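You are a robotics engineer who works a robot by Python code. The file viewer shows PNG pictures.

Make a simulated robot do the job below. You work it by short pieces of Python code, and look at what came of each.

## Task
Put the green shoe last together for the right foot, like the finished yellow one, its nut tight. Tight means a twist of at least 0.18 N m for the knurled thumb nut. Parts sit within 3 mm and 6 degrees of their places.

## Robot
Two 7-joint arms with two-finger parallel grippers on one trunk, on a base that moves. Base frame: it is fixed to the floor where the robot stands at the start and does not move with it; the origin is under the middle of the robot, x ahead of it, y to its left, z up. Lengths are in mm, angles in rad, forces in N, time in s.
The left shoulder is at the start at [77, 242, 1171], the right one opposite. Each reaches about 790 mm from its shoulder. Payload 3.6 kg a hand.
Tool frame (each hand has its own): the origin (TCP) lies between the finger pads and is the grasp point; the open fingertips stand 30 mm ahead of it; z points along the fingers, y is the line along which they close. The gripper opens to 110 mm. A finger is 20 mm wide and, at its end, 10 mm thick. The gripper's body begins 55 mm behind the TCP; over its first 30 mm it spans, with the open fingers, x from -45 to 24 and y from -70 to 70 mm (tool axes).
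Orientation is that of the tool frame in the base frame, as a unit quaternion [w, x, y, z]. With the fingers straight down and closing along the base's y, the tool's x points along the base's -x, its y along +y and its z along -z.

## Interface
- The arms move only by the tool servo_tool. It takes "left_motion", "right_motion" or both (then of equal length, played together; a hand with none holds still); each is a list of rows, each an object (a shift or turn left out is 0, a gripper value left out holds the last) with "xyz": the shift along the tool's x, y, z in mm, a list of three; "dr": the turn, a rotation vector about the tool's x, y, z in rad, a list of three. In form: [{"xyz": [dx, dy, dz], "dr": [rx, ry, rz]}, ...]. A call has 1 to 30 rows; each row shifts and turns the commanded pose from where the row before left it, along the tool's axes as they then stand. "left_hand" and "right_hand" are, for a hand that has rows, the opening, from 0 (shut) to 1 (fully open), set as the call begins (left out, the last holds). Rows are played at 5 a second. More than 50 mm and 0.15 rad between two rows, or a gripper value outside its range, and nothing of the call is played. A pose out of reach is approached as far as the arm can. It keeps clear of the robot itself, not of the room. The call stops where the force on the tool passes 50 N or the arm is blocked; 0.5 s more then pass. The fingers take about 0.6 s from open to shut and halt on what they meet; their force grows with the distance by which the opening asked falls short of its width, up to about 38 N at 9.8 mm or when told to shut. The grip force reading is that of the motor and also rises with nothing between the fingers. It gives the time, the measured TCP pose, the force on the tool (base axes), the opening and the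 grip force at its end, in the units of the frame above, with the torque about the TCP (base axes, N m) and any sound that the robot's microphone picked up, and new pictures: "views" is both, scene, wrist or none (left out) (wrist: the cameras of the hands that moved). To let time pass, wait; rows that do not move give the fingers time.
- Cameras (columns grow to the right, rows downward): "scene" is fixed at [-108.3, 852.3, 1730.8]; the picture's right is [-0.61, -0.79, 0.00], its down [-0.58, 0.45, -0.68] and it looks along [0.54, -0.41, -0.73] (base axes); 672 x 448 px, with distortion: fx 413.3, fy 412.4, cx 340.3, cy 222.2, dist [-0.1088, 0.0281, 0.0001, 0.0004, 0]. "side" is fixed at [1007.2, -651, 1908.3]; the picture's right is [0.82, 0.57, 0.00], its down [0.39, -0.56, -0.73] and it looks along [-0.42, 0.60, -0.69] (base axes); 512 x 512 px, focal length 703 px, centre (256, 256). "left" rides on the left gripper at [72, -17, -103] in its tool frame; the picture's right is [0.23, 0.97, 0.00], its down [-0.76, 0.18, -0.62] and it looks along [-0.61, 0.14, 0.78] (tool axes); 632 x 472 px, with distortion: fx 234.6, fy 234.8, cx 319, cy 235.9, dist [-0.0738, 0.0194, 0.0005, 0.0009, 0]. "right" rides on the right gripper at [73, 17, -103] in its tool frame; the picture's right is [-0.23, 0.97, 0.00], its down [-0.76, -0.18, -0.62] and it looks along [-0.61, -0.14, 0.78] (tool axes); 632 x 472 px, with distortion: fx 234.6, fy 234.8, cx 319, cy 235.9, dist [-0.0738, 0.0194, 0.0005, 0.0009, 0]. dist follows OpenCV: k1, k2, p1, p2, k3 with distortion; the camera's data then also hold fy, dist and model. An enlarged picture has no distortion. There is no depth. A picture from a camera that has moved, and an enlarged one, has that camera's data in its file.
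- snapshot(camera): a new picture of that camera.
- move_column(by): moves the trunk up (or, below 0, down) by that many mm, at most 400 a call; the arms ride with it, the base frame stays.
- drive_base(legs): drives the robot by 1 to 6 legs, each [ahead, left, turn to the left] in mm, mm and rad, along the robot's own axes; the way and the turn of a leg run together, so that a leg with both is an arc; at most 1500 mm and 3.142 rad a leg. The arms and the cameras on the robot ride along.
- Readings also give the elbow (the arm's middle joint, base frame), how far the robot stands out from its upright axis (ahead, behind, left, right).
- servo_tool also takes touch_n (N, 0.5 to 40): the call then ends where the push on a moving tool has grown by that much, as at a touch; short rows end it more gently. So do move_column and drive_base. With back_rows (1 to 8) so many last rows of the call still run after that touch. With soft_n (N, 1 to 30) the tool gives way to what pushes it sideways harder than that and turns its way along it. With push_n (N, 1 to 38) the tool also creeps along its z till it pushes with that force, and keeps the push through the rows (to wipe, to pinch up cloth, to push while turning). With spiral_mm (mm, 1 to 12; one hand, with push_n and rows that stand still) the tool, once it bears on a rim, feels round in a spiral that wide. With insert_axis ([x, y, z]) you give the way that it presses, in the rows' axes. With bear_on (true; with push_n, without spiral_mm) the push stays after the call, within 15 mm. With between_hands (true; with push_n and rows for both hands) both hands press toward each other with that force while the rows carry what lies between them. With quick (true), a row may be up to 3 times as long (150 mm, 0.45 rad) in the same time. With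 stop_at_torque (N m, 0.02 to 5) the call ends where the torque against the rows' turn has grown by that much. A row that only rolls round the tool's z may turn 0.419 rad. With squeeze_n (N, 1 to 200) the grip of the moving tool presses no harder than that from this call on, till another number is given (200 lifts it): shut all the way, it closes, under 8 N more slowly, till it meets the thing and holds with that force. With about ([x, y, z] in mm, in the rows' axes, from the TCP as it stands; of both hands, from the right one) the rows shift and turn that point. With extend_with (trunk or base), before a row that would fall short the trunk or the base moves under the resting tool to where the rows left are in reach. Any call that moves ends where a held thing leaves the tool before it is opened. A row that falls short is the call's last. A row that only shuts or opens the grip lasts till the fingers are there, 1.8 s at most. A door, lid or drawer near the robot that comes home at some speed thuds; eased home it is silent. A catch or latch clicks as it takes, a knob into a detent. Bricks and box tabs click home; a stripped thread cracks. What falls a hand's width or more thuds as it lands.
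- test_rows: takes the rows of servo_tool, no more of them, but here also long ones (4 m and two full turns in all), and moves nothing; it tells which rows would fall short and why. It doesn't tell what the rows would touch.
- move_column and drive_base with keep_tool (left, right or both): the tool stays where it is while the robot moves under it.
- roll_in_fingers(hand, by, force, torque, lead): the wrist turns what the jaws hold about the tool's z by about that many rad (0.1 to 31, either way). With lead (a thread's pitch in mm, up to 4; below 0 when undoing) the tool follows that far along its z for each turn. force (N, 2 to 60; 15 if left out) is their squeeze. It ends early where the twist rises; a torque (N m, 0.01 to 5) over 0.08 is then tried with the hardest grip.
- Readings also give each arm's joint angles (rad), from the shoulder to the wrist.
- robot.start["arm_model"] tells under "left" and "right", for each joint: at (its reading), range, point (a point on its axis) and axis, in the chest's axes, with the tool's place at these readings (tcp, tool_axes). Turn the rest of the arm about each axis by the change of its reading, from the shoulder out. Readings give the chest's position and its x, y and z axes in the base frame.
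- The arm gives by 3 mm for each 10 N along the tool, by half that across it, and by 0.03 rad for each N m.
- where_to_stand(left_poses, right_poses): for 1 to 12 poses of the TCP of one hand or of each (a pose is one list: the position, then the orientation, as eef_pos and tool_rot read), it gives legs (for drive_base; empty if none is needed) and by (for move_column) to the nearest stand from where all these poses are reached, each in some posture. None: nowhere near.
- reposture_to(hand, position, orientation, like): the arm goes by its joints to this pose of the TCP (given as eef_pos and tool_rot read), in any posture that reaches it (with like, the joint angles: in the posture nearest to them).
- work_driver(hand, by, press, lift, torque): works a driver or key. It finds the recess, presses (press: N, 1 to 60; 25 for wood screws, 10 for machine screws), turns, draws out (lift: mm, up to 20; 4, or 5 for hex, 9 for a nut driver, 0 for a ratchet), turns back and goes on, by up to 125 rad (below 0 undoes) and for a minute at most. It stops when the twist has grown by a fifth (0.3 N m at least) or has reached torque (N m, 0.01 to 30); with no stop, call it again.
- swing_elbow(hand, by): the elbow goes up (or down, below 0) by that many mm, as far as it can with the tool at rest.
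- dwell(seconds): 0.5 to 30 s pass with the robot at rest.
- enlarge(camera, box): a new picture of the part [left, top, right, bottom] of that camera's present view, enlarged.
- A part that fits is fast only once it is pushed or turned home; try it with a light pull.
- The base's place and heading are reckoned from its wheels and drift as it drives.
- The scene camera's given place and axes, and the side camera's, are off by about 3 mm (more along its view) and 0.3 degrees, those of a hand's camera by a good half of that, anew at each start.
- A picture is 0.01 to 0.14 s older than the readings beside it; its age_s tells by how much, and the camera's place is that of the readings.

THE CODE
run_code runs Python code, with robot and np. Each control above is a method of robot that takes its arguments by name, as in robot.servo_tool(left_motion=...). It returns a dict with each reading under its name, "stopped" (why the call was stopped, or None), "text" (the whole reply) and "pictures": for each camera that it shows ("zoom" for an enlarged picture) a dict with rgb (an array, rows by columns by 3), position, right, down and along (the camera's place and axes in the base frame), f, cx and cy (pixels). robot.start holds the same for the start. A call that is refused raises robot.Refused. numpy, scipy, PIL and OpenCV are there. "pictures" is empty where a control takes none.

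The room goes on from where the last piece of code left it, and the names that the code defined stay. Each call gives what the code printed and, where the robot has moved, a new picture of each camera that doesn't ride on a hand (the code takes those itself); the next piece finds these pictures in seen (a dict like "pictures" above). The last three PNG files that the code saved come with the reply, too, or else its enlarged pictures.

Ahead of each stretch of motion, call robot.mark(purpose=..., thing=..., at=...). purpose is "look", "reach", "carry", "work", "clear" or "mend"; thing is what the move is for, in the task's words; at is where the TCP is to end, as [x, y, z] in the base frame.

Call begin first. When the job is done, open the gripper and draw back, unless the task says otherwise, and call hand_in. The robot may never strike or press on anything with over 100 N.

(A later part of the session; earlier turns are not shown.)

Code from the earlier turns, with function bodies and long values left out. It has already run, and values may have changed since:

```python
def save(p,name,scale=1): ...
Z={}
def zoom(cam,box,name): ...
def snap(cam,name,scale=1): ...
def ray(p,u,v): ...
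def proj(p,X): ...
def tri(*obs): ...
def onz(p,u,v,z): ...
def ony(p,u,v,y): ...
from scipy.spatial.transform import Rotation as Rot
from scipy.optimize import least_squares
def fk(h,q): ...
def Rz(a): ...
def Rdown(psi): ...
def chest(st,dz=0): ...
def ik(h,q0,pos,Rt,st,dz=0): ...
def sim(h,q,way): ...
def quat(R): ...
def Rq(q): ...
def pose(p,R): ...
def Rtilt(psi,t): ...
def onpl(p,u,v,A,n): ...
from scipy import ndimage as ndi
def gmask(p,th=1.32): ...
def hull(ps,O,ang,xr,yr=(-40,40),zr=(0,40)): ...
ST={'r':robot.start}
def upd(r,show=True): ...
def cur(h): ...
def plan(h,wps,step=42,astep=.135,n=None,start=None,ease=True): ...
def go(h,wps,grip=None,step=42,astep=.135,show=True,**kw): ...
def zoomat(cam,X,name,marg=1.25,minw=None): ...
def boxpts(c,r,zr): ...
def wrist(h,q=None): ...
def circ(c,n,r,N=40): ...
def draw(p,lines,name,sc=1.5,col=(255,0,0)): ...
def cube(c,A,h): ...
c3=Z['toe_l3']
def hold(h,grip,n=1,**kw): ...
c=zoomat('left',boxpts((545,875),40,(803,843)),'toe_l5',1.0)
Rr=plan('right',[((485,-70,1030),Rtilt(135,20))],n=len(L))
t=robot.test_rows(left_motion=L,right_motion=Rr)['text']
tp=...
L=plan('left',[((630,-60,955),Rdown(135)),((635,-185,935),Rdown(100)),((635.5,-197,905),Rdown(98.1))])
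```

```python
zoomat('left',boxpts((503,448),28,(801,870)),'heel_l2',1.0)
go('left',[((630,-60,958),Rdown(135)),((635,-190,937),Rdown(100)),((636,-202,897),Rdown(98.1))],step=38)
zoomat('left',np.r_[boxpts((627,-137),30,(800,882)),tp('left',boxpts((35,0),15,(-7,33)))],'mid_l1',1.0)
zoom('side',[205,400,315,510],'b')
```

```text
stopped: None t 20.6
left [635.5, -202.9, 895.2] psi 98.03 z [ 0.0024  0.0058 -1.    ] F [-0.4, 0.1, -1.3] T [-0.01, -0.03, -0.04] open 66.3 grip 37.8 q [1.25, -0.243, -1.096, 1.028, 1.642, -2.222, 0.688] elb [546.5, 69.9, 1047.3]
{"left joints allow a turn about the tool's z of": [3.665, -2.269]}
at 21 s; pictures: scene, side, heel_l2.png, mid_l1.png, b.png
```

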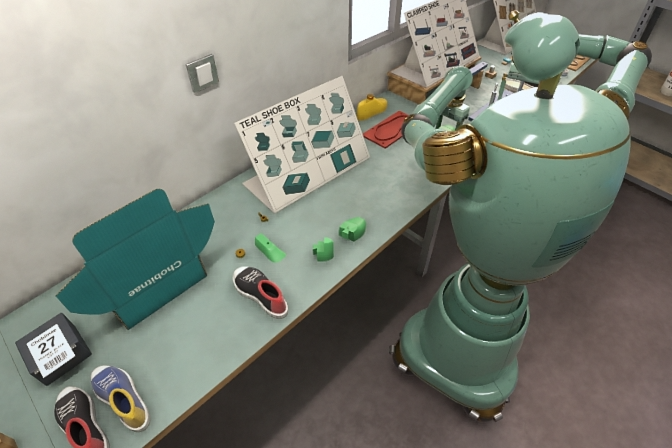

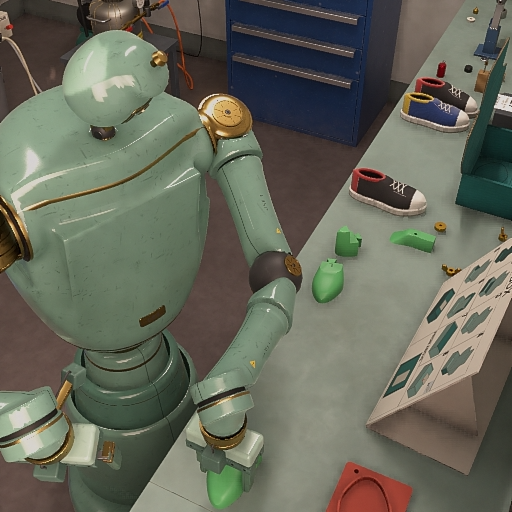

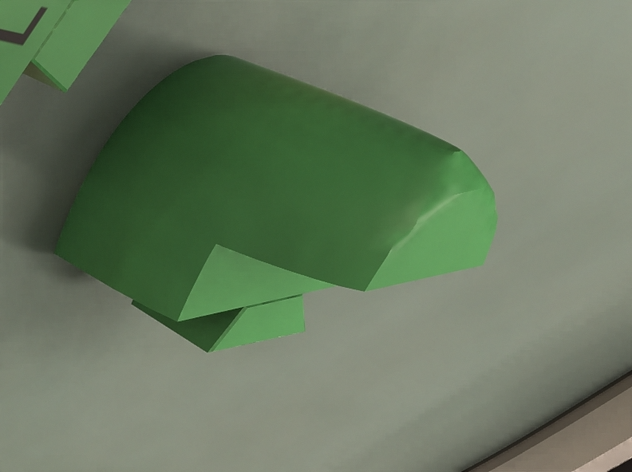

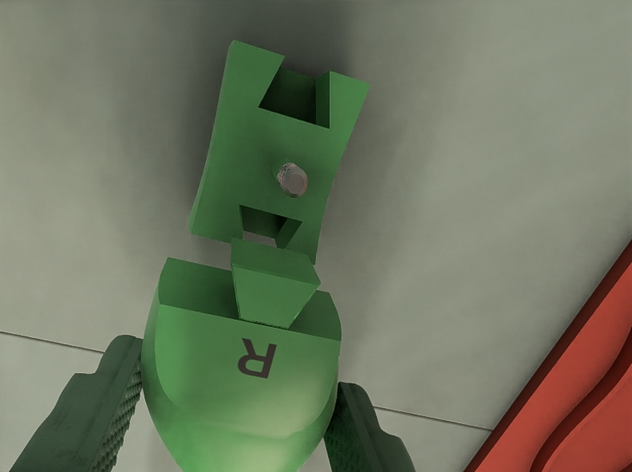

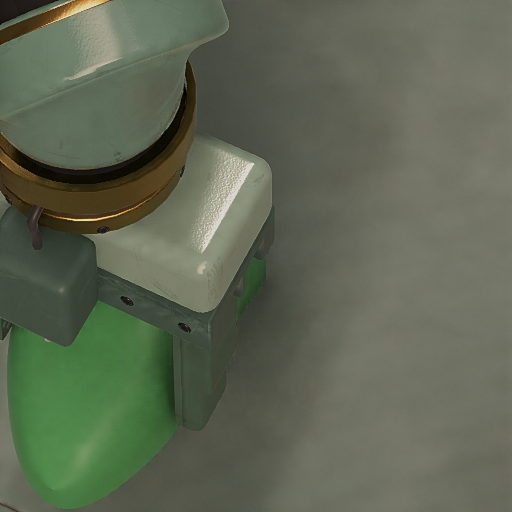

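```python
zoomat('left',boxpts((626,-139),27,(840,841)),'mid_l1b',1.0)
zoomat('left',tp('left',[[x,y,z] for x in(32,47) for y in(-28,24) for z in(-7,34)]),'toe_h2',1.0)
save(Z['mid_l1b'],'mid_l1b.png',2);save(Z['toe_h2'],'toe_h2.png',2)
```

```text
at 21 s; pictures: mid_l1b.png, toe_h2.png
```

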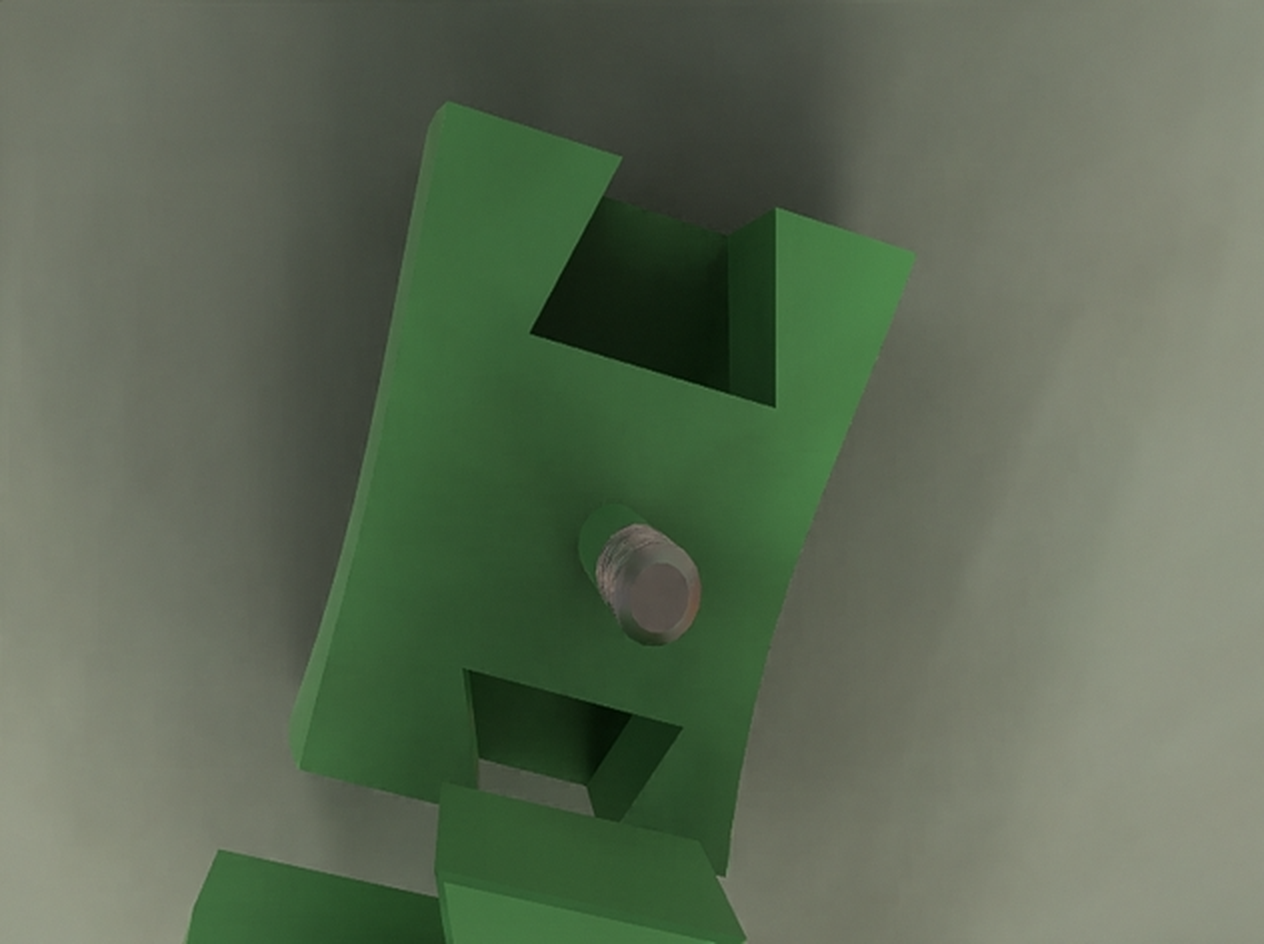

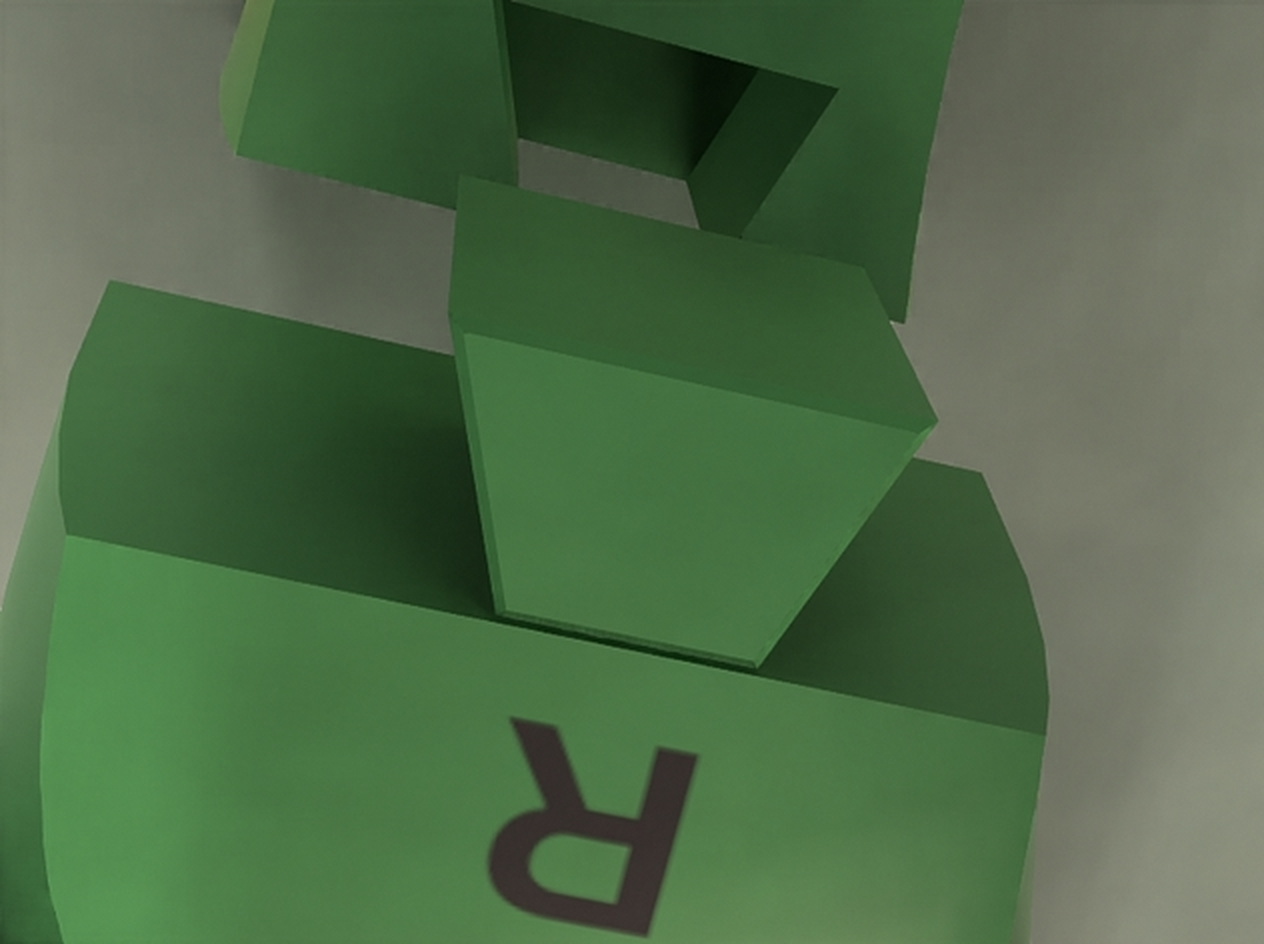

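```python
def Mblock(d):
    P={'stud':(0,0,d['zs'])}
    for e,x,s in(('h',d['xh'],1),('t',d['xt'],-1)):
        for g,k in(('+',1),('-',-1)):
            P[e+'top'+g]=(x,d[e+'t'+g],d['H']);P[e+'bot'+g]=(x,d[e+'b'+g],0)
            P[e+'m'+g]=(x,k*d['m'],d['H']);P[e+'i'+g]=(x+s*d['d'],k*d['w'],d['H']);P[e+'f'+g]=(x,k*d['m'],d['zf'])
    return P
DB={'zs':82,'xh':-25,'xt':25,'H':40,'m':6.5,'w':11,'d':12,'zf':12,'ht+':19,'ht-':-20.5,'hb+':20,'hb-':-21,'tt+':20,'tt-':-25,'tb+':23,'tb-':-29}
def Mtoe(d):
    P={}
    for g,k in(('+',1),('-',-1)):
        P['top'+g]=(0,d['t'+g],d['H']);P['bot'+g]=(0,d['b'+g],0)
        P['tail'+g]=(-d['dt'],k*d['wt'],d['z1']);P['tb'+g]=(-d['dt'],k*d['wt'],d['z0']);P['neck'+g]=(-d['dn'],k*d['wn'],d['z2'])
    return P
DT={'t+':19.5,'t-':-24.7,'b+':23,'b-':-29,'H':39.7,'dt':12,'wt':10.2,'z1':39,'z0':13,'dn':.5,'wn':5.8,'z2':39.5}
def h2(o): return {k:((u+.5)/2-.5,(v+.5)/2-.5) for k,(u,v) in o.items()}
def bundle(M,D,views,free=True,verbose=True):
    # views: (picture, obs, origin0, R0, sig_pos, sig_rot)
    ks=list(D) if free else []
    def un(x):
        d={**D,**dict(zip(ks,x[:len(ks)]))};return d,x[len(ks):].reshape(-1,6)
    def f(x):
        d,ps=un(x);P=M(d);r=[]
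        for (p,o,O,R0,sp,sr),v in zip(views,ps):
            R=Rot.from_rotvec(v[3:]).as_matrix()@R0;X=np.array([P[k] for k in o])@R.T+np.array(O)+v[:3]
            r+=[((proj(p,X)-np.array(list(o.values())))/.8).ravel(),v[:3]/sp,v[3:]/sr]
        r.append((x[:len(ks)]-np.array([D[k] for k in ks]))/3)
        return np.concatenate(r)
    s=least_squares(f,np.r_[[D[k] for k in ks],np.zeros(6*len(views))],x_scale='jac');d,ps=un(s.x);out=[]
    sg=np.sqrt(np.diag(np.linalg.inv(s.jac.T@s.jac)))[len(ks):].reshape(-1,6)
    for (p,o,O,R0,sp,sr),v,g in zip(views,ps,sg):
        R=Rot.from_rotvec(v[3:]).as_matrix()@R0;t=np.array(O)+v[:3];out.append((t,R));P=M(d)
        e=proj(p,np.array([P[k] for k in o])@R.T+t)-np.array(list(o.values()))
        if verbose: print(t.round(2),'yaw %.2f'%np.degrees(np.arctan2(R[1,0],R[0,0])),'up',R[:,2].round(4),'rms %.2f max %.1f'%(np.sqrt((e**2).mean()),abs(e).max()),'sig',g.round(3))
    if free and verbose: print({k:round(float(v),2) for k,v in d.items()})
    return d,out
Rd=lambda a:Rz(np.radians(a))
SR=np.array([.007,.007,.05])
VB=[(Z['mid_side'],{'stud':(259,88),'htop+':(401,144),'htop-':(227,66),'ttop+':(293,346),'ttop-':(93,254),'hm+':(347,120),'hm-':(289,94),'hi+':(339,175),'tm+':(233,319),'tm-':(174,291),'ti-':(183,233),'ti+':(281,277),'tbot-':(82,349),'tbot+':(310,456),'hbot+':(411,254),'tf-':(176,363),'tf+':(234,390)},(627,-137,801),Rd(278),4,SR),
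(Z['mid_scene'],{'stud':(371,60),'htop+':(221,212),'htop-':(353,282),'ttop+':(335,126),'ttop-':(485,202),'hm+':(261,234),'hm-':(306,257),'hi+':(276,205),'hi-':(349,242),'tm+':(380,148),'tm-':(423,169),'ti-':(410,197),'hbot-':(334,415),'tbot-':(469,335),'hbot+':(189,336)},(627,-137,801),Rd(278),4,SR),
(Z['mid_l1b'],h2({'stud':(657,597),'htop-':(448,101),'htop+':(916,254),'hm-':(623,157),'hm+':(777,207),'hi-':(530,333),'hi+':(775,407),'ti-':(463,669),'ti+':(683,727),'ttop-':(300,768),'ttop+':(726,876),'tf+':(587,785),'hf+':(728,236)}),(627,-137,801),Rd(278),8,SR)]
DB,PB=bundle(Mblock,DB,VB)
VT=[(Z['toe_side'],{'top+':(197,241),'top-':(382,258),'tail+':(236,275),'tail-':(320,282),'bot+':(161,372),'bot-':(372,390),'tb+':(221,362),'tb-':(306,370)},(462.6,845.9,803),Rd(115.8),4,SR),
(Z['toe_scene'],{'top+':(416,121),'top-':(302,60),'tail+':(421,76),'tail-':(365,47),'bot+':(460,187),'tb+':(441,115)},(462.6,845.9,803),Rd(115.8),4,SR),
(Z['toe_l'],{'top+':(245,261),'top-':(196,397),'tail+':(180,298),'tail-':(160,361),'bot+':(151,168),'bot-':(101,321),'tb+':(119,243),'tb-':(99,303)},(462.6,845.9,803),Rd(115.8),3,SR),
(Z['toe_l1'],{'top+':(242,221),'top-':(232,383),'tail+':(191,266),'tail-':(188,343),'bot+':(191,162),'tb+':(159,235),'tb-':(156,306)},(463.6,845.9,803),Rd(115.8),3,SR),
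(Z['toe_l4'],{'top+':(405,226),'top-':(218,192),'tail+':(378,165),'tail-':(288,146),'bot+':(399,186),'bot-':(227,153),'tb+':(370,143),'tb-':(293,127)},(563,856,802),Rd(127.9),3,SR),
(Z['toe_h2'],h2({'top+':(1045,736),'top-':(66,535),'tail+':(938,421),'tail-':(448,314),'bot+':(982,473),'bot-':(110,280),'tb+':(865,268),'tb-':(459,175),'neck-':(501,609),'neck+':(755,661)}),tp('left',(35,0,34)),Rd(278),8,np.ones(3)*.1)]
DT,PT=bundle(Mtoe,DT,VT)
def rel(B,T):
    t=B[1].T@(T[0]-B[0]);r=Rot.from_matrix(B[1].T@T[1]).as_rotvec();print('rel',t.round(2),'deg',np.degrees(r).round(2));return t,r
rel(PB[-1],PT[-1]);rel((cur('left')[0],cur('left')[1]@np.diag([-1,1,-1])),PT[-1])
```

```text
[ 626.63 -138.25  802.7 ] yaw -81.94 up [-2.0e-04  2.4e-03  1.0e+00] rms 0.37 max 1.0 sig [9.220e-01 1.251e+00 2.638e+00 3.000e-03 3.000e-03 2.000e-03]
[ 628.83 -136.81  799.6 ] yaw -81.99 up [ 0.0063 -0.0017  1.    ] rms 0.56 max 1.4 sig [1.611 2.177 2.028 0.003 0.003 0.003]
[ 625.99 -137.73  802.72] yaw -82.16 up [-0.002  -0.0039  1.    ] rms 0.35 max 0.7 sig [0.115 0.2   0.545 0.003 0.002 0.002]
{'zs': 81.51, 'xh': -24.67, 'xt': 24.88, 'H': 39.53, 'm': 6.55, 'w': 10.93, 'd': 12.08, 'zf': 12.01, 'ht+': 18.77, 'ht-': -20.77, 'hb+': 21.36, 'hb-': -23.11, 'tt+': 19.84, 'tt-': -24.77, 'tb+': 23.42, 'tb-': -28.59}
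[463.32 843.77 805.44] yaw 115.70 up [-5.2e-03 -3.0e-04  1.0e+00] rms 0.70 max 1.4 sig [1.043 2.85  2.095 0.005 0.004 0.007]
[467.35 845.93 796.25] yaw 115.70 up [1.0e-04 5.5e-03 1.0e+00] rms 0.94 max 2.0 sig [1.767 0.174 2.824 0.005 0.006 0.006]
[462.64 845.64 804.15] yaw 116.08 up [0.002  0.0021 1.    ] rms 0.68 max 1.3 sig [0.616 1.47  1.355 0.005 0.003 0.004]
[463.49 846.01 803.74] yaw 116.14 up [ 0.0014 -0.001   1.    ] rms 0.56 max 1.1 sig [0.387 0.779 1.552 0.005 0.004 0.005]
[564.01 857.02 805.84] yaw 127.87 up [ 0.0057 -0.0067  1.    ] rms 0.55 max 1.3 sig [0.161 0.151 0.643 0.004 0.004 0.004]
[ 628.87 -165.77  863.19] yaw -80.79 up [-0.0047 -0.0038  1.    ] rms 0.50 max 1.2 sig [0.102 0.109 0.404 0.002 0.002 0.002]
{'t+': 19.59, 't-': -24.83, 'b+': 23.27, 'b-': -28.64, 'H': 39.35, 'dt': 12.06, 'wt': 10.42, 'z1': 38.76, 'z0': 12.96, 'dn': 0.43, 'wn': 5.82, 'z2': 38.64}
rel [27.95 -0.82 60.56] deg [ 0.15 -0.03  1.37]
rel [-37.52  -1.48 -32.21] deg [ 0.11 -0.13  1.19]
at 21 s; pictures: none, as the robot has not moved
```

```python
def inhand(T,h='left'):
    p,R=cur(h);return R.T@(T[0]-p),R.T@T[1]
def held(G,h='left'):
    p,R=cur(h);return p+R@G[0],R@G[1]
def toolfor(B,t,G,Rr=np.eye(3)):
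    Ro=B[1]@Rr;R=Ro@G[1].T;return B[0]+B[1]@np.array(t,float)-R@G[0],R
def edgefit(p,P,edges,T0,sp=3,sr=(.003,.003,.03),rngs=(14,6,3),name=None):
    im=ndi.gaussian_filter(p['rgb'].astype(float),(1,1,0));v=np.zeros(6)
    def TT(v): return T0[0]+v[:3],Rot.from_rotvec(v[3:]).as_matrix()@T0[1]
    for rg in rngs:
        t,R=TT(v);Xs=[];Ns=[];Us=[]
        for e in edges:
            a,b=np.array(P[e[0]],float),np.array(P[e[1]],float);lo,hi=e[2:] if len(e)>2 else (.12,.88)
            ua,ub=proj(p,np.array([a,b])@R.T+t);d=(ub-ua)/np.linalg.norm(ub-ua);n=np.array([-d[1],d[0]])
            for s in np.linspace(lo,hi,8):
                X=a+(b-a)*s;u=proj(p,R@X+t)[0];k=np.arange(-rg,rg+.01,.25)
                if not(rg+3<u[0]<im.shape[1]-rg-3 and rg+3<u[1]<im.shape[0]-rg-3): continue
                pr=np.mean([[ndi.map_coordinates(im[...,c],[u[1]+k*n[1]+j*d[1],u[0]+k*n[0]+j*d[0]],order=1) for c in range(3)] for j in(-2,-1,0,1,2)],0)
                g=np.linalg.norm(ndi.gaussian_filter1d(pr,2,axis=1,order=1),axis=0)*np.exp(-.5*(k/rg/.9)**2);i=g.argmax()
                if g[i]>.25: Xs.append(X);Ns.append(n);Us.append(u+k[i]*n)
        Xs,Ns,Us=map(np.array,(Xs,Ns,Us))
        def f(v):
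            t,R=TT(v);e=((proj(p,Xs@R.T+t)-Us)*Ns).sum(1);c=rg/4
            return np.r_[np.sign(e)*c*np.sqrt(np.log1p((e/c)**2)),v[:3]/sp,v[3:]/np.array(sr)]
        s=least_squares(f,v,x_scale=[1,1,1,.01,.01,.01]);v=s.x
    t,R=TT(v);print('fit',t.round(2),'d',v[:3].round(2),np.degrees(v[3:]).round(2),'n',len(Xs),'med',np.median(abs(s.fun[:-6])).round(2))
    return t,R
def lines(P,edges,T): return [np.array([P[e[0]],P[e[1]]],float)@T[1].T+T[0] for e in edges]
EB=[('htop-','hm-'),('hm+','htop+'),('hm-','hi-'),('hm+','hi+'),('hi-','hi+'),('ti-','ti+'),('ti-','tm-',.1,.6),('ti+','tm+',.1,.6),('ttop-','tm-',.1,.6)]
ET=[('top+','top-'),('bot+','bot-',.01,.07),('bot-','bot+',.03,.35),('tb+','tb-'),('tb+','tail+'),('tb-','tail-')]
B=edgefit(Z['mid_l1b'],Mblock(DB),EB,PB[-1],rngs=(3,2))
Tt=edgefit(Z['toe_h2'],Mtoe(DT),ET,PT[-1],sp=.4,rngs=(3,2));rel(B,Tt)
G=inhand(PT[-1])
go('left',[toolfor(B,(26.6,0,46),G),toolfor(B,(25.9,0,32),G)],step=9)
rel(B,held(G))
c=zoomat('left',np.r_[boxpts((626,-139),27,(840,841)),tp('left',[[35,y,-7] for y in(-28,24)])],'ins1',1.0)
B1=edgefit(c,Mblock(DB),EB[:5],B,sp=np.array([2,2,.5]));rel(B1,held(G))
draw(c,lines(Mblock(DB),EB,B1)+lines(Mtoe(DT),ET,held(G)),'ins1.png',2)
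zoomat('left',tp('left',[[x,y,z] for x in(35,53) for y in(-16,13) for z in(-7,24)]),'b',1.0);save(Z['b'],'b.png',2)
```

```text
fit [ 625.97 -137.72  802.98] d [-0.02  0.01  0.26] [-0.    0.02  0.1 ] n 72 med 0.21
fit [ 628.78 -165.7   863.35] d [-0.09  0.07  0.16] [-0.03  0.01 -0.03] n 48 med 0.15
rel [27.88 -0.95 60.47] deg [ 0.16 -0.06  1.24]
stopped: None t 22.0
left [635.3, -200.7, 867.7] psi 97.06 z [-0.0017  0.0041 -1.    ] F [-0.5, -0.5, -1.0] T [-0.02, 0.01, 0.0] open 66.3 grip 37.8 q [1.203, -0.237, -1.115, 1.007, 1.562, -2.143, 0.607] elb [541.4, 69.3, 1034.8]
{"left joints allow a turn about the tool's z of": [3.491, -2.269]}
rel [25.87 -0.32 32.76] deg [-0.08 -0.09  0.3 ]
fit [ 626.8  -138.82  803.21] d [ 0.83 -1.09  0.23] [0.02 0.01 0.01] n 40 med 0.23
rel [24.66 -1.   32.54] deg [-0.07 -0.11  0.29]
at 22 s; pictures: scene, side, ins1.png, b.png
```

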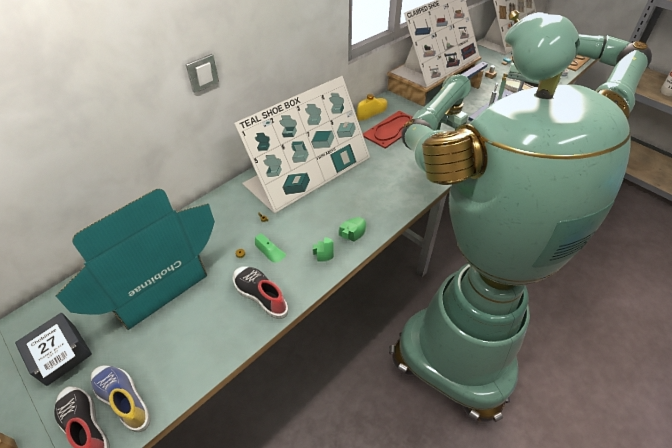

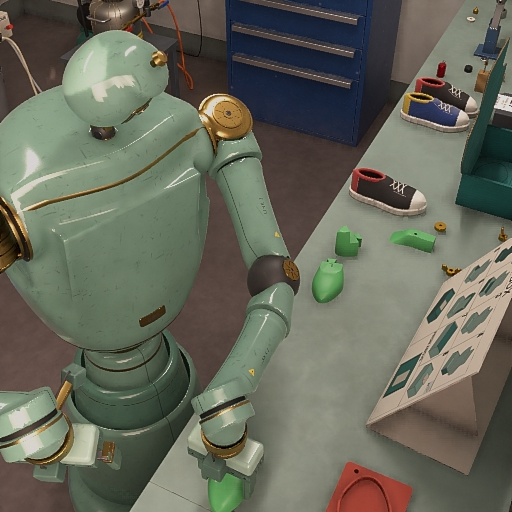

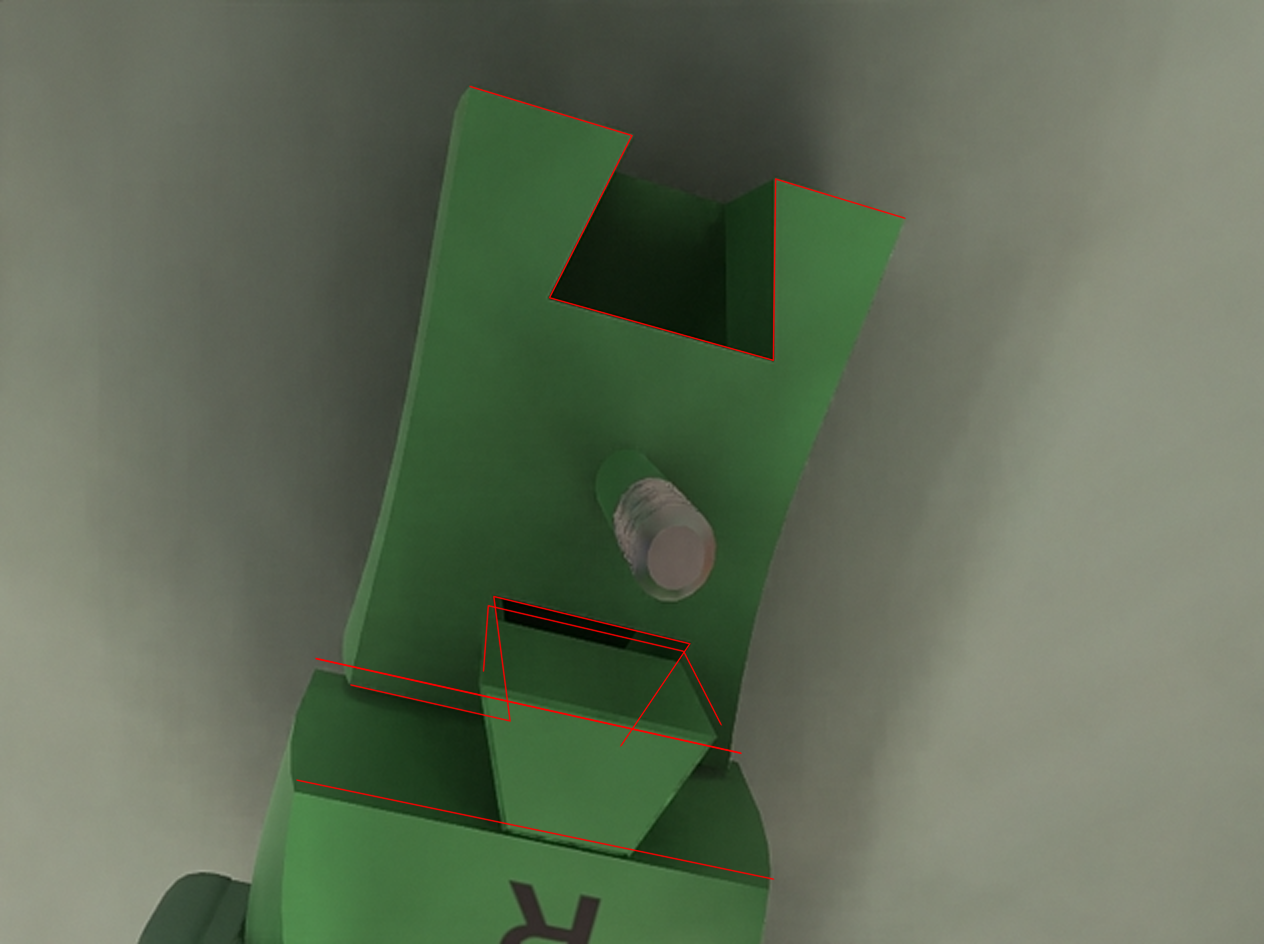

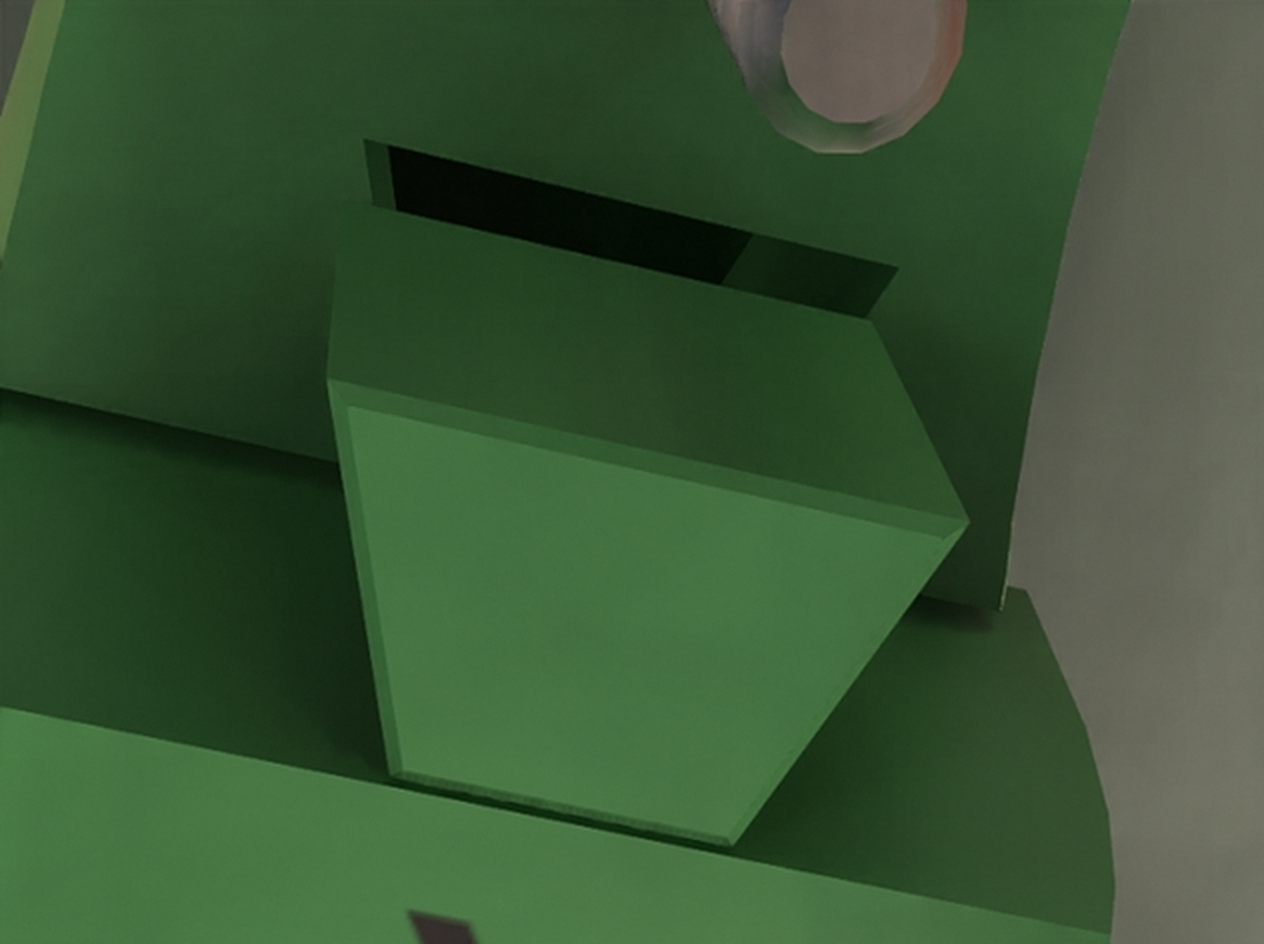

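```python
def camA(p): return np.stack([p['right'],p['down'],p['along']],1)
for k in ['toe_l1','toe_l2','toe_l3','toe_l4','toe_l5','toe_h1','heel_l1','mid_l0','heel_l2','mid_l1','mid_l1b','toe_h2','ins1','b']:
    p,R=Z[k]['left_tcp'];print(k,(R.T@(Z[k]['position']-p)).round(2),Rot.from_matrix(R.T@camA(Z[k])).as_rotvec().round(4))
r=robot.snapshot(camera='left');print(r.keys(),r['pictures']['left']['position'],Z['b']['position'])
```

```text
toe_l1 [  71.74  -17.66 -102.46] [-0.5682 -0.4495  1.2886]
toe_l2 [  72.98  -16.66 -102.58] [-0.5668 -0.4524  1.2865]
toe_l3 [  73.65  -16.44 -104.19] [-0.5663 -0.453   1.2879]
toe_l4 [  71.81  -17.33 -102.45] [-0.5692 -0.4505  1.2893]
toe_l5 [  72.01  -18.82 -101.68] [-0.5667 -0.4532  1.2853]
toe_h1 [  71.61  -16.1  -103.8 ] [-0.5652 -0.4505  1.2871]
heel_l1 [  71.61  -16.1  -103.8 ] [-0.5652 -0.4505  1.2871]
mid_l0 [  73.39  -17.52 -102.31] [-0.5676 -0.45    1.2895]
heel_l2 [  73.39  -17.52 -102.31] [-0.5676 -0.45    1.2895]
mid_l1 [  74.15  -15.14 -103.45] [-0.564  -0.4516  1.289 ]
mid_l1b [  74.15  -15.14 -103.45] [-0.564  -0.4516  1.289 ]
toe_h2 [  74.15  -15.14 -103.45] [-0.564  -0.4516  1.289 ]
ins1 [  73.1   -15.61 -103.47] [-0.5687 -0.4496  1.288 ]
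b [  73.1   -15.61 -103.47] [-0.5687 -0.4496  1.288 ]
dict_keys(['stopped', 'text', 'taken', 'pictures']) [ 611.  -130.5  971.5] [ 611.  -130.5  971.5]
at 22 s; pictures: none, as the robot has not moved
```

```python
CT=(np.array([72.3,-17,-103]),Rot.from_rotvec([-.567,-.451,1.288]).as_matrix())
def tool_of(p):
    U,_,Vt=np.linalg.svd(camA(p));R=U@Vt@CT[1].T;return np.array(p['position'])-R@CT[0],R
def sync(p):
    t,R=tool_of(p);ST['r']['left_eef_pos']=t;ST['r']['left_tool_rot']=quat(R)
sync(Z['toe_h2']);G=inhand(Tt);print(G[0])
sync(Z['ins1']);print(cur('left')[0])
B1=edgefit(Z['ins1'],Mblock(DB),EB[:6]+EB[8:],B1,sp=np.array([2,2,.5]),rngs=(4,2))
T1=edgefit(Z['ins1'],Mtoe(DT),[ET[0],ET[1],ET[3],ET[4],ET[5]],held(G),sp=.3,sr=(.002,.002,.003),rngs=(3,2))
rel(B1,held(G));rel(B1,T1)
draw(Z['b'],lines(Mblock(DB),EB,B1)+lines(Mtoe(DT),ET,held(G)),'b.png',2)
```

```text
[35.57788516 -3.0760991  32.42043104]
[ 636.81868981 -199.69469002  868.20053181]
fit [ 626.79 -138.8   803.14] d [-0.    0.01 -0.07] [ 0.    0.01 -0.  ] n 56 med 0.13
fit [ 629.3  -164.57  835.96] d [-0.08  0.06  0.03] [-0.02 -0.01  0.02] n 37 med 0.06
rel [25.8  -0.95 32.89] deg [ 0.16 -0.23  0.37]
rel [25.73 -1.02 32.93] deg [ 0.17 -0.25  0.39]
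at 22 s; pictures: b.png
```

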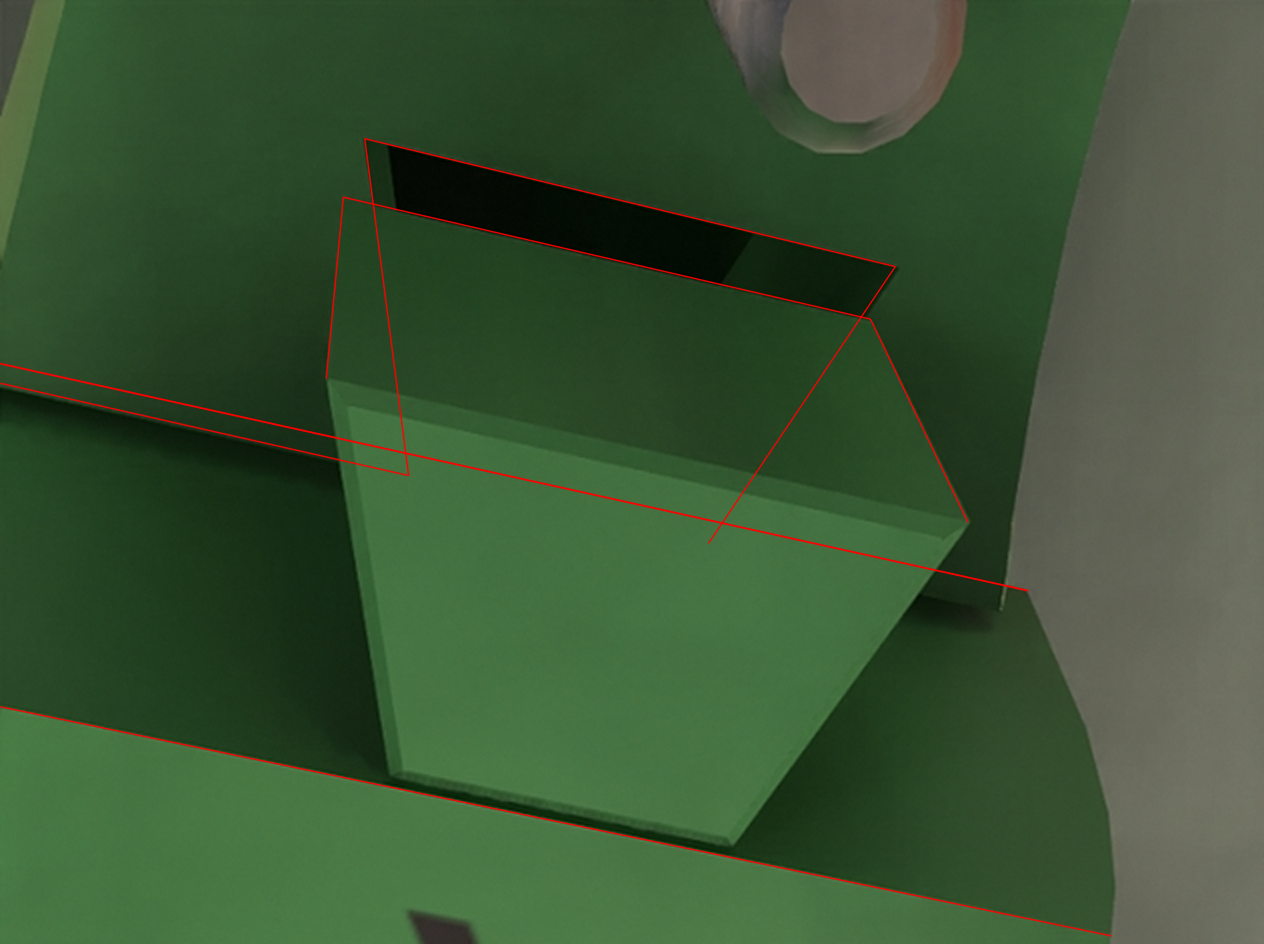

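```python
def look_toe(B,name):
    c=zoomat('left',np.r_[boxpts(B[0],27,(840,841)),tp('left',[[35,y,-7] for y in(-28,24)])],name,1.0);sync(c)
    B=edgefit(c,Mblock(DB),EB[:5],B,sp=np.array([2,2,1]),rngs=(14,5))
    B=edgefit(c,Mblock(DB),EB[:6]+EB[8:],B,sp=np.array([2,2,1]),sr=(.002,.002,.02),rngs=(2,2))
    rel(B,held(G))
    z=zoomat('left',tp('left',[[x,y,z] for x in(35,53) for y in(-16,13) for z in(-7,24)]),'b',1.0);save(z,'b.png',1.5)
    return B
go('left',[toolfor(B1,(25.3,0,28.4),G)],step=3)
B2=look_toe(B1,'ins2')
```

```text
stopped: None t 22.8
left [636.5, -199.6, 864.3] psi 96.65 z [-3.0e-04  5.6e-03 -1.0e+00] F [-0.1, 0.0, -1.9] T [0.01, -0.01, -0.02] open 66.3 grip 37.5 q [1.199, -0.237, -1.115, 0.997, 1.55, -2.128, 0.581] elb [539.2, 72.6, 1032.5]
{"left joints allow a turn about the tool's z of": [3.491, -2.443]}
fit [ 626.25 -139.95  803.53] d [-0.54 -1.15  0.39] [0.01 0.   0.1 ] n 40 med 0.18
fit [ 626.28 -139.9   803.1 ] d [ 0.03  0.05 -0.43] [0.   0.01 0.01] n 54 med 0.22
rel [24.97  0.97 28.29] deg [ 0.16 -0.17 -0.27]
at 23 s; pictures: scene, side, ins2.png, b.png
```

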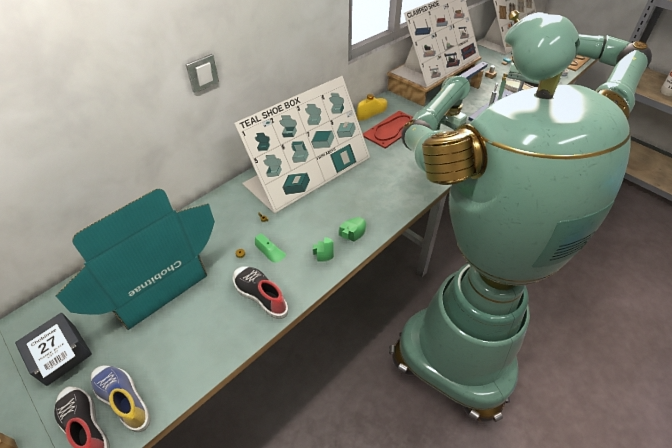

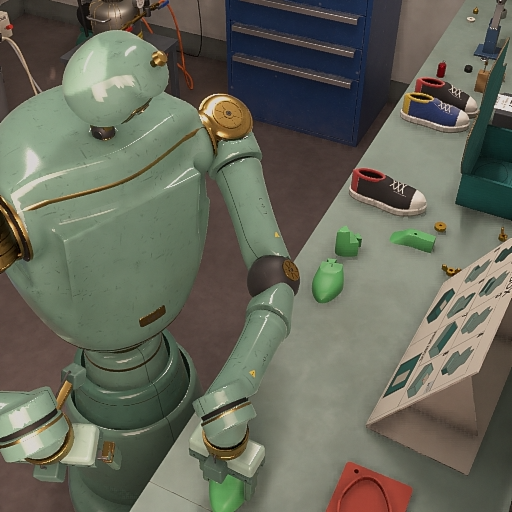

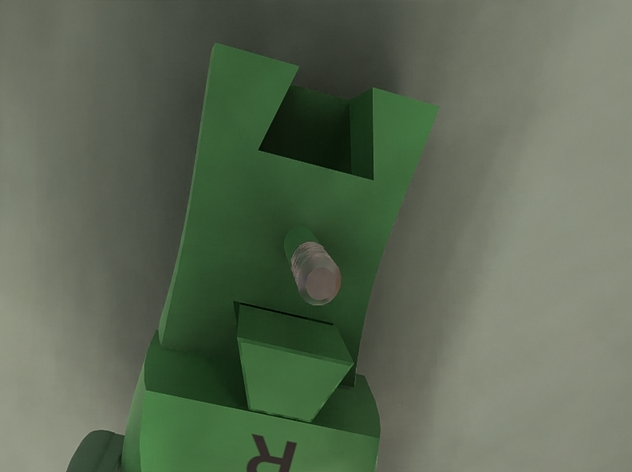

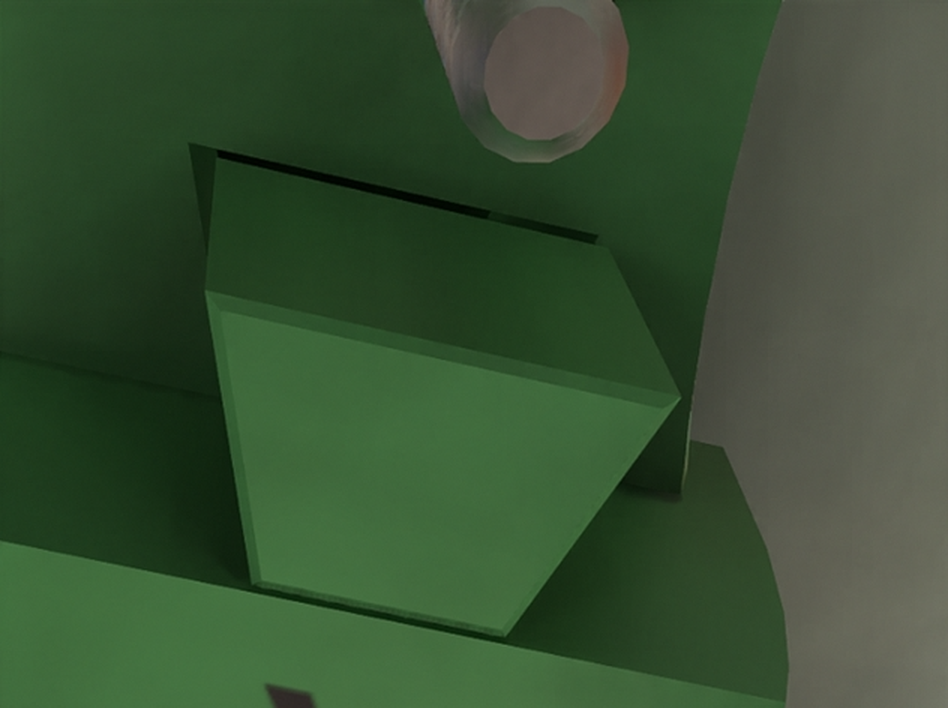

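```python
go('left',[toolfor(B2,(25.2,0.1,27.5),G,Rd(-.27))],step=3)
B3=look_toe(B2,'ins3')
```

```text
stopped: None t 23.4
left [635.9, -199.5, 862.2] psi 96.64 z [-0.0091  0.0108 -0.9999] F [-0.1, -0.7, -0.7] T [-0.01, -0.03, -0.01] open 66.3 grip 37.4 q [1.201, -0.244, -1.114, 0.979, 1.553, -2.129, 0.576] elb [540.7, 69.1, 1032.7]
{"left joints allow a turn about the tool's z of": [3.491, -2.443]}
fit [ 626.23 -138.7   803.48] d [-0.05  1.2   0.38] [ 0.    0.01 -0.  ] n 40 med 0.16
fit [ 626.25 -138.66  803.17] d [ 0.02  0.04 -0.31] [ 0.    0.   -0.01] n 56 med 0.14
rel [ 2.542e+01 -1.000e-02  2.751e+01] deg [-0.16  0.2   0.03]
at 23 s; pictures: scene, side, ins3.png, b.png
```

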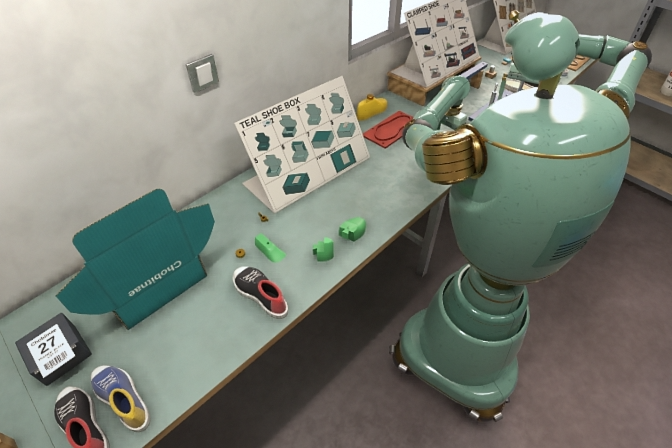

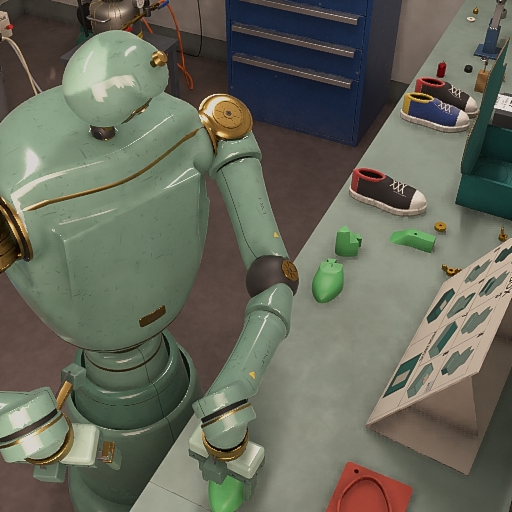

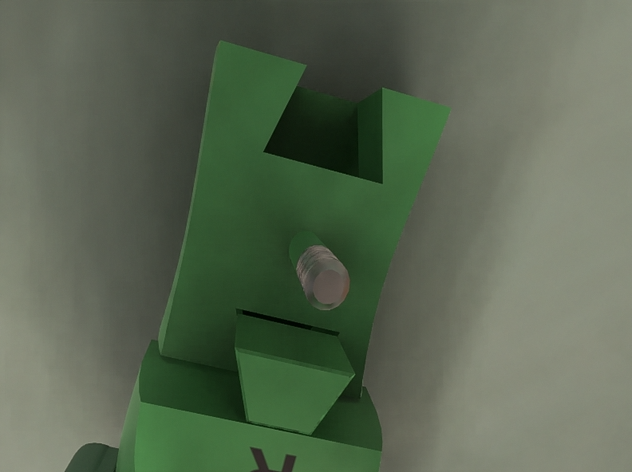

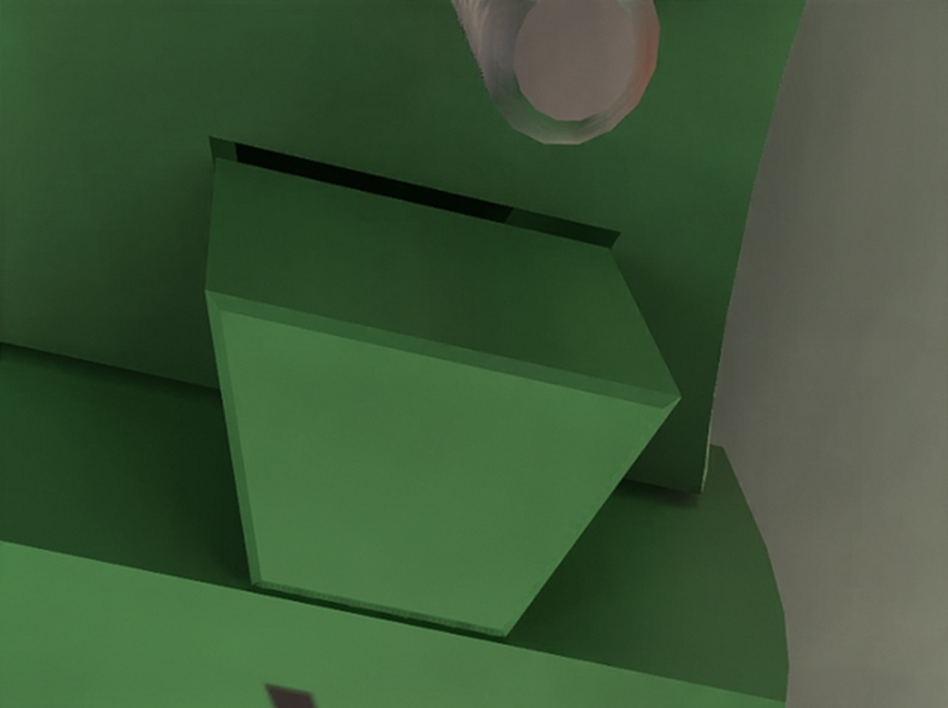

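```python
go('left',[toolfor(B3,(25.3,0,25),G),toolfor(B3,(25.3,0,-2.5),G)],step=3.5,touch_n=5)
B4=look_toe(B3,'ins4')
```

```text
stopped: stopped in row 10 (left hand): the force on the tool changed by as much as was asked; the commanded pose now lies on the row's line, as far along as the tool got t 26.1
left [636.5, -199.7, 836.4] psi 96.65 z [-0.0015  0.0013 -1.    ] F [-0.1, -0.3, -0.4] T [-0.02, -0.02, 0.0] open 66.1 grip 38.3 q [1.161, -0.246, -1.133, 0.948, 1.471, -2.032, 0.504] elb [533.9, 71.7, 1024.7]
{"left joints allow a turn about the tool's z of": [3.491, -2.618], 'stopped in row 10 (left hand)': "the force on the tool changed by as much as was asked; the commanded pose now lies on the row's line, as far along as the tool got"}
fit [ 625.15 -138.75  804.47] d [-1.1  -0.1   1.29] [ 0.02  0.01 -0.49] n 40 med 0.22
fit [ 625.17 -138.72  804.27] d [ 0.01  0.04 -0.19] [0.   0.01 0.01] n 56 med 0.2
rel [ 2.538e+01 -1.000e-02  8.100e-01] deg [ 0.02 -0.38  0.26]
at 26 s; pictures: scene, side, ins4.png, b.png
```

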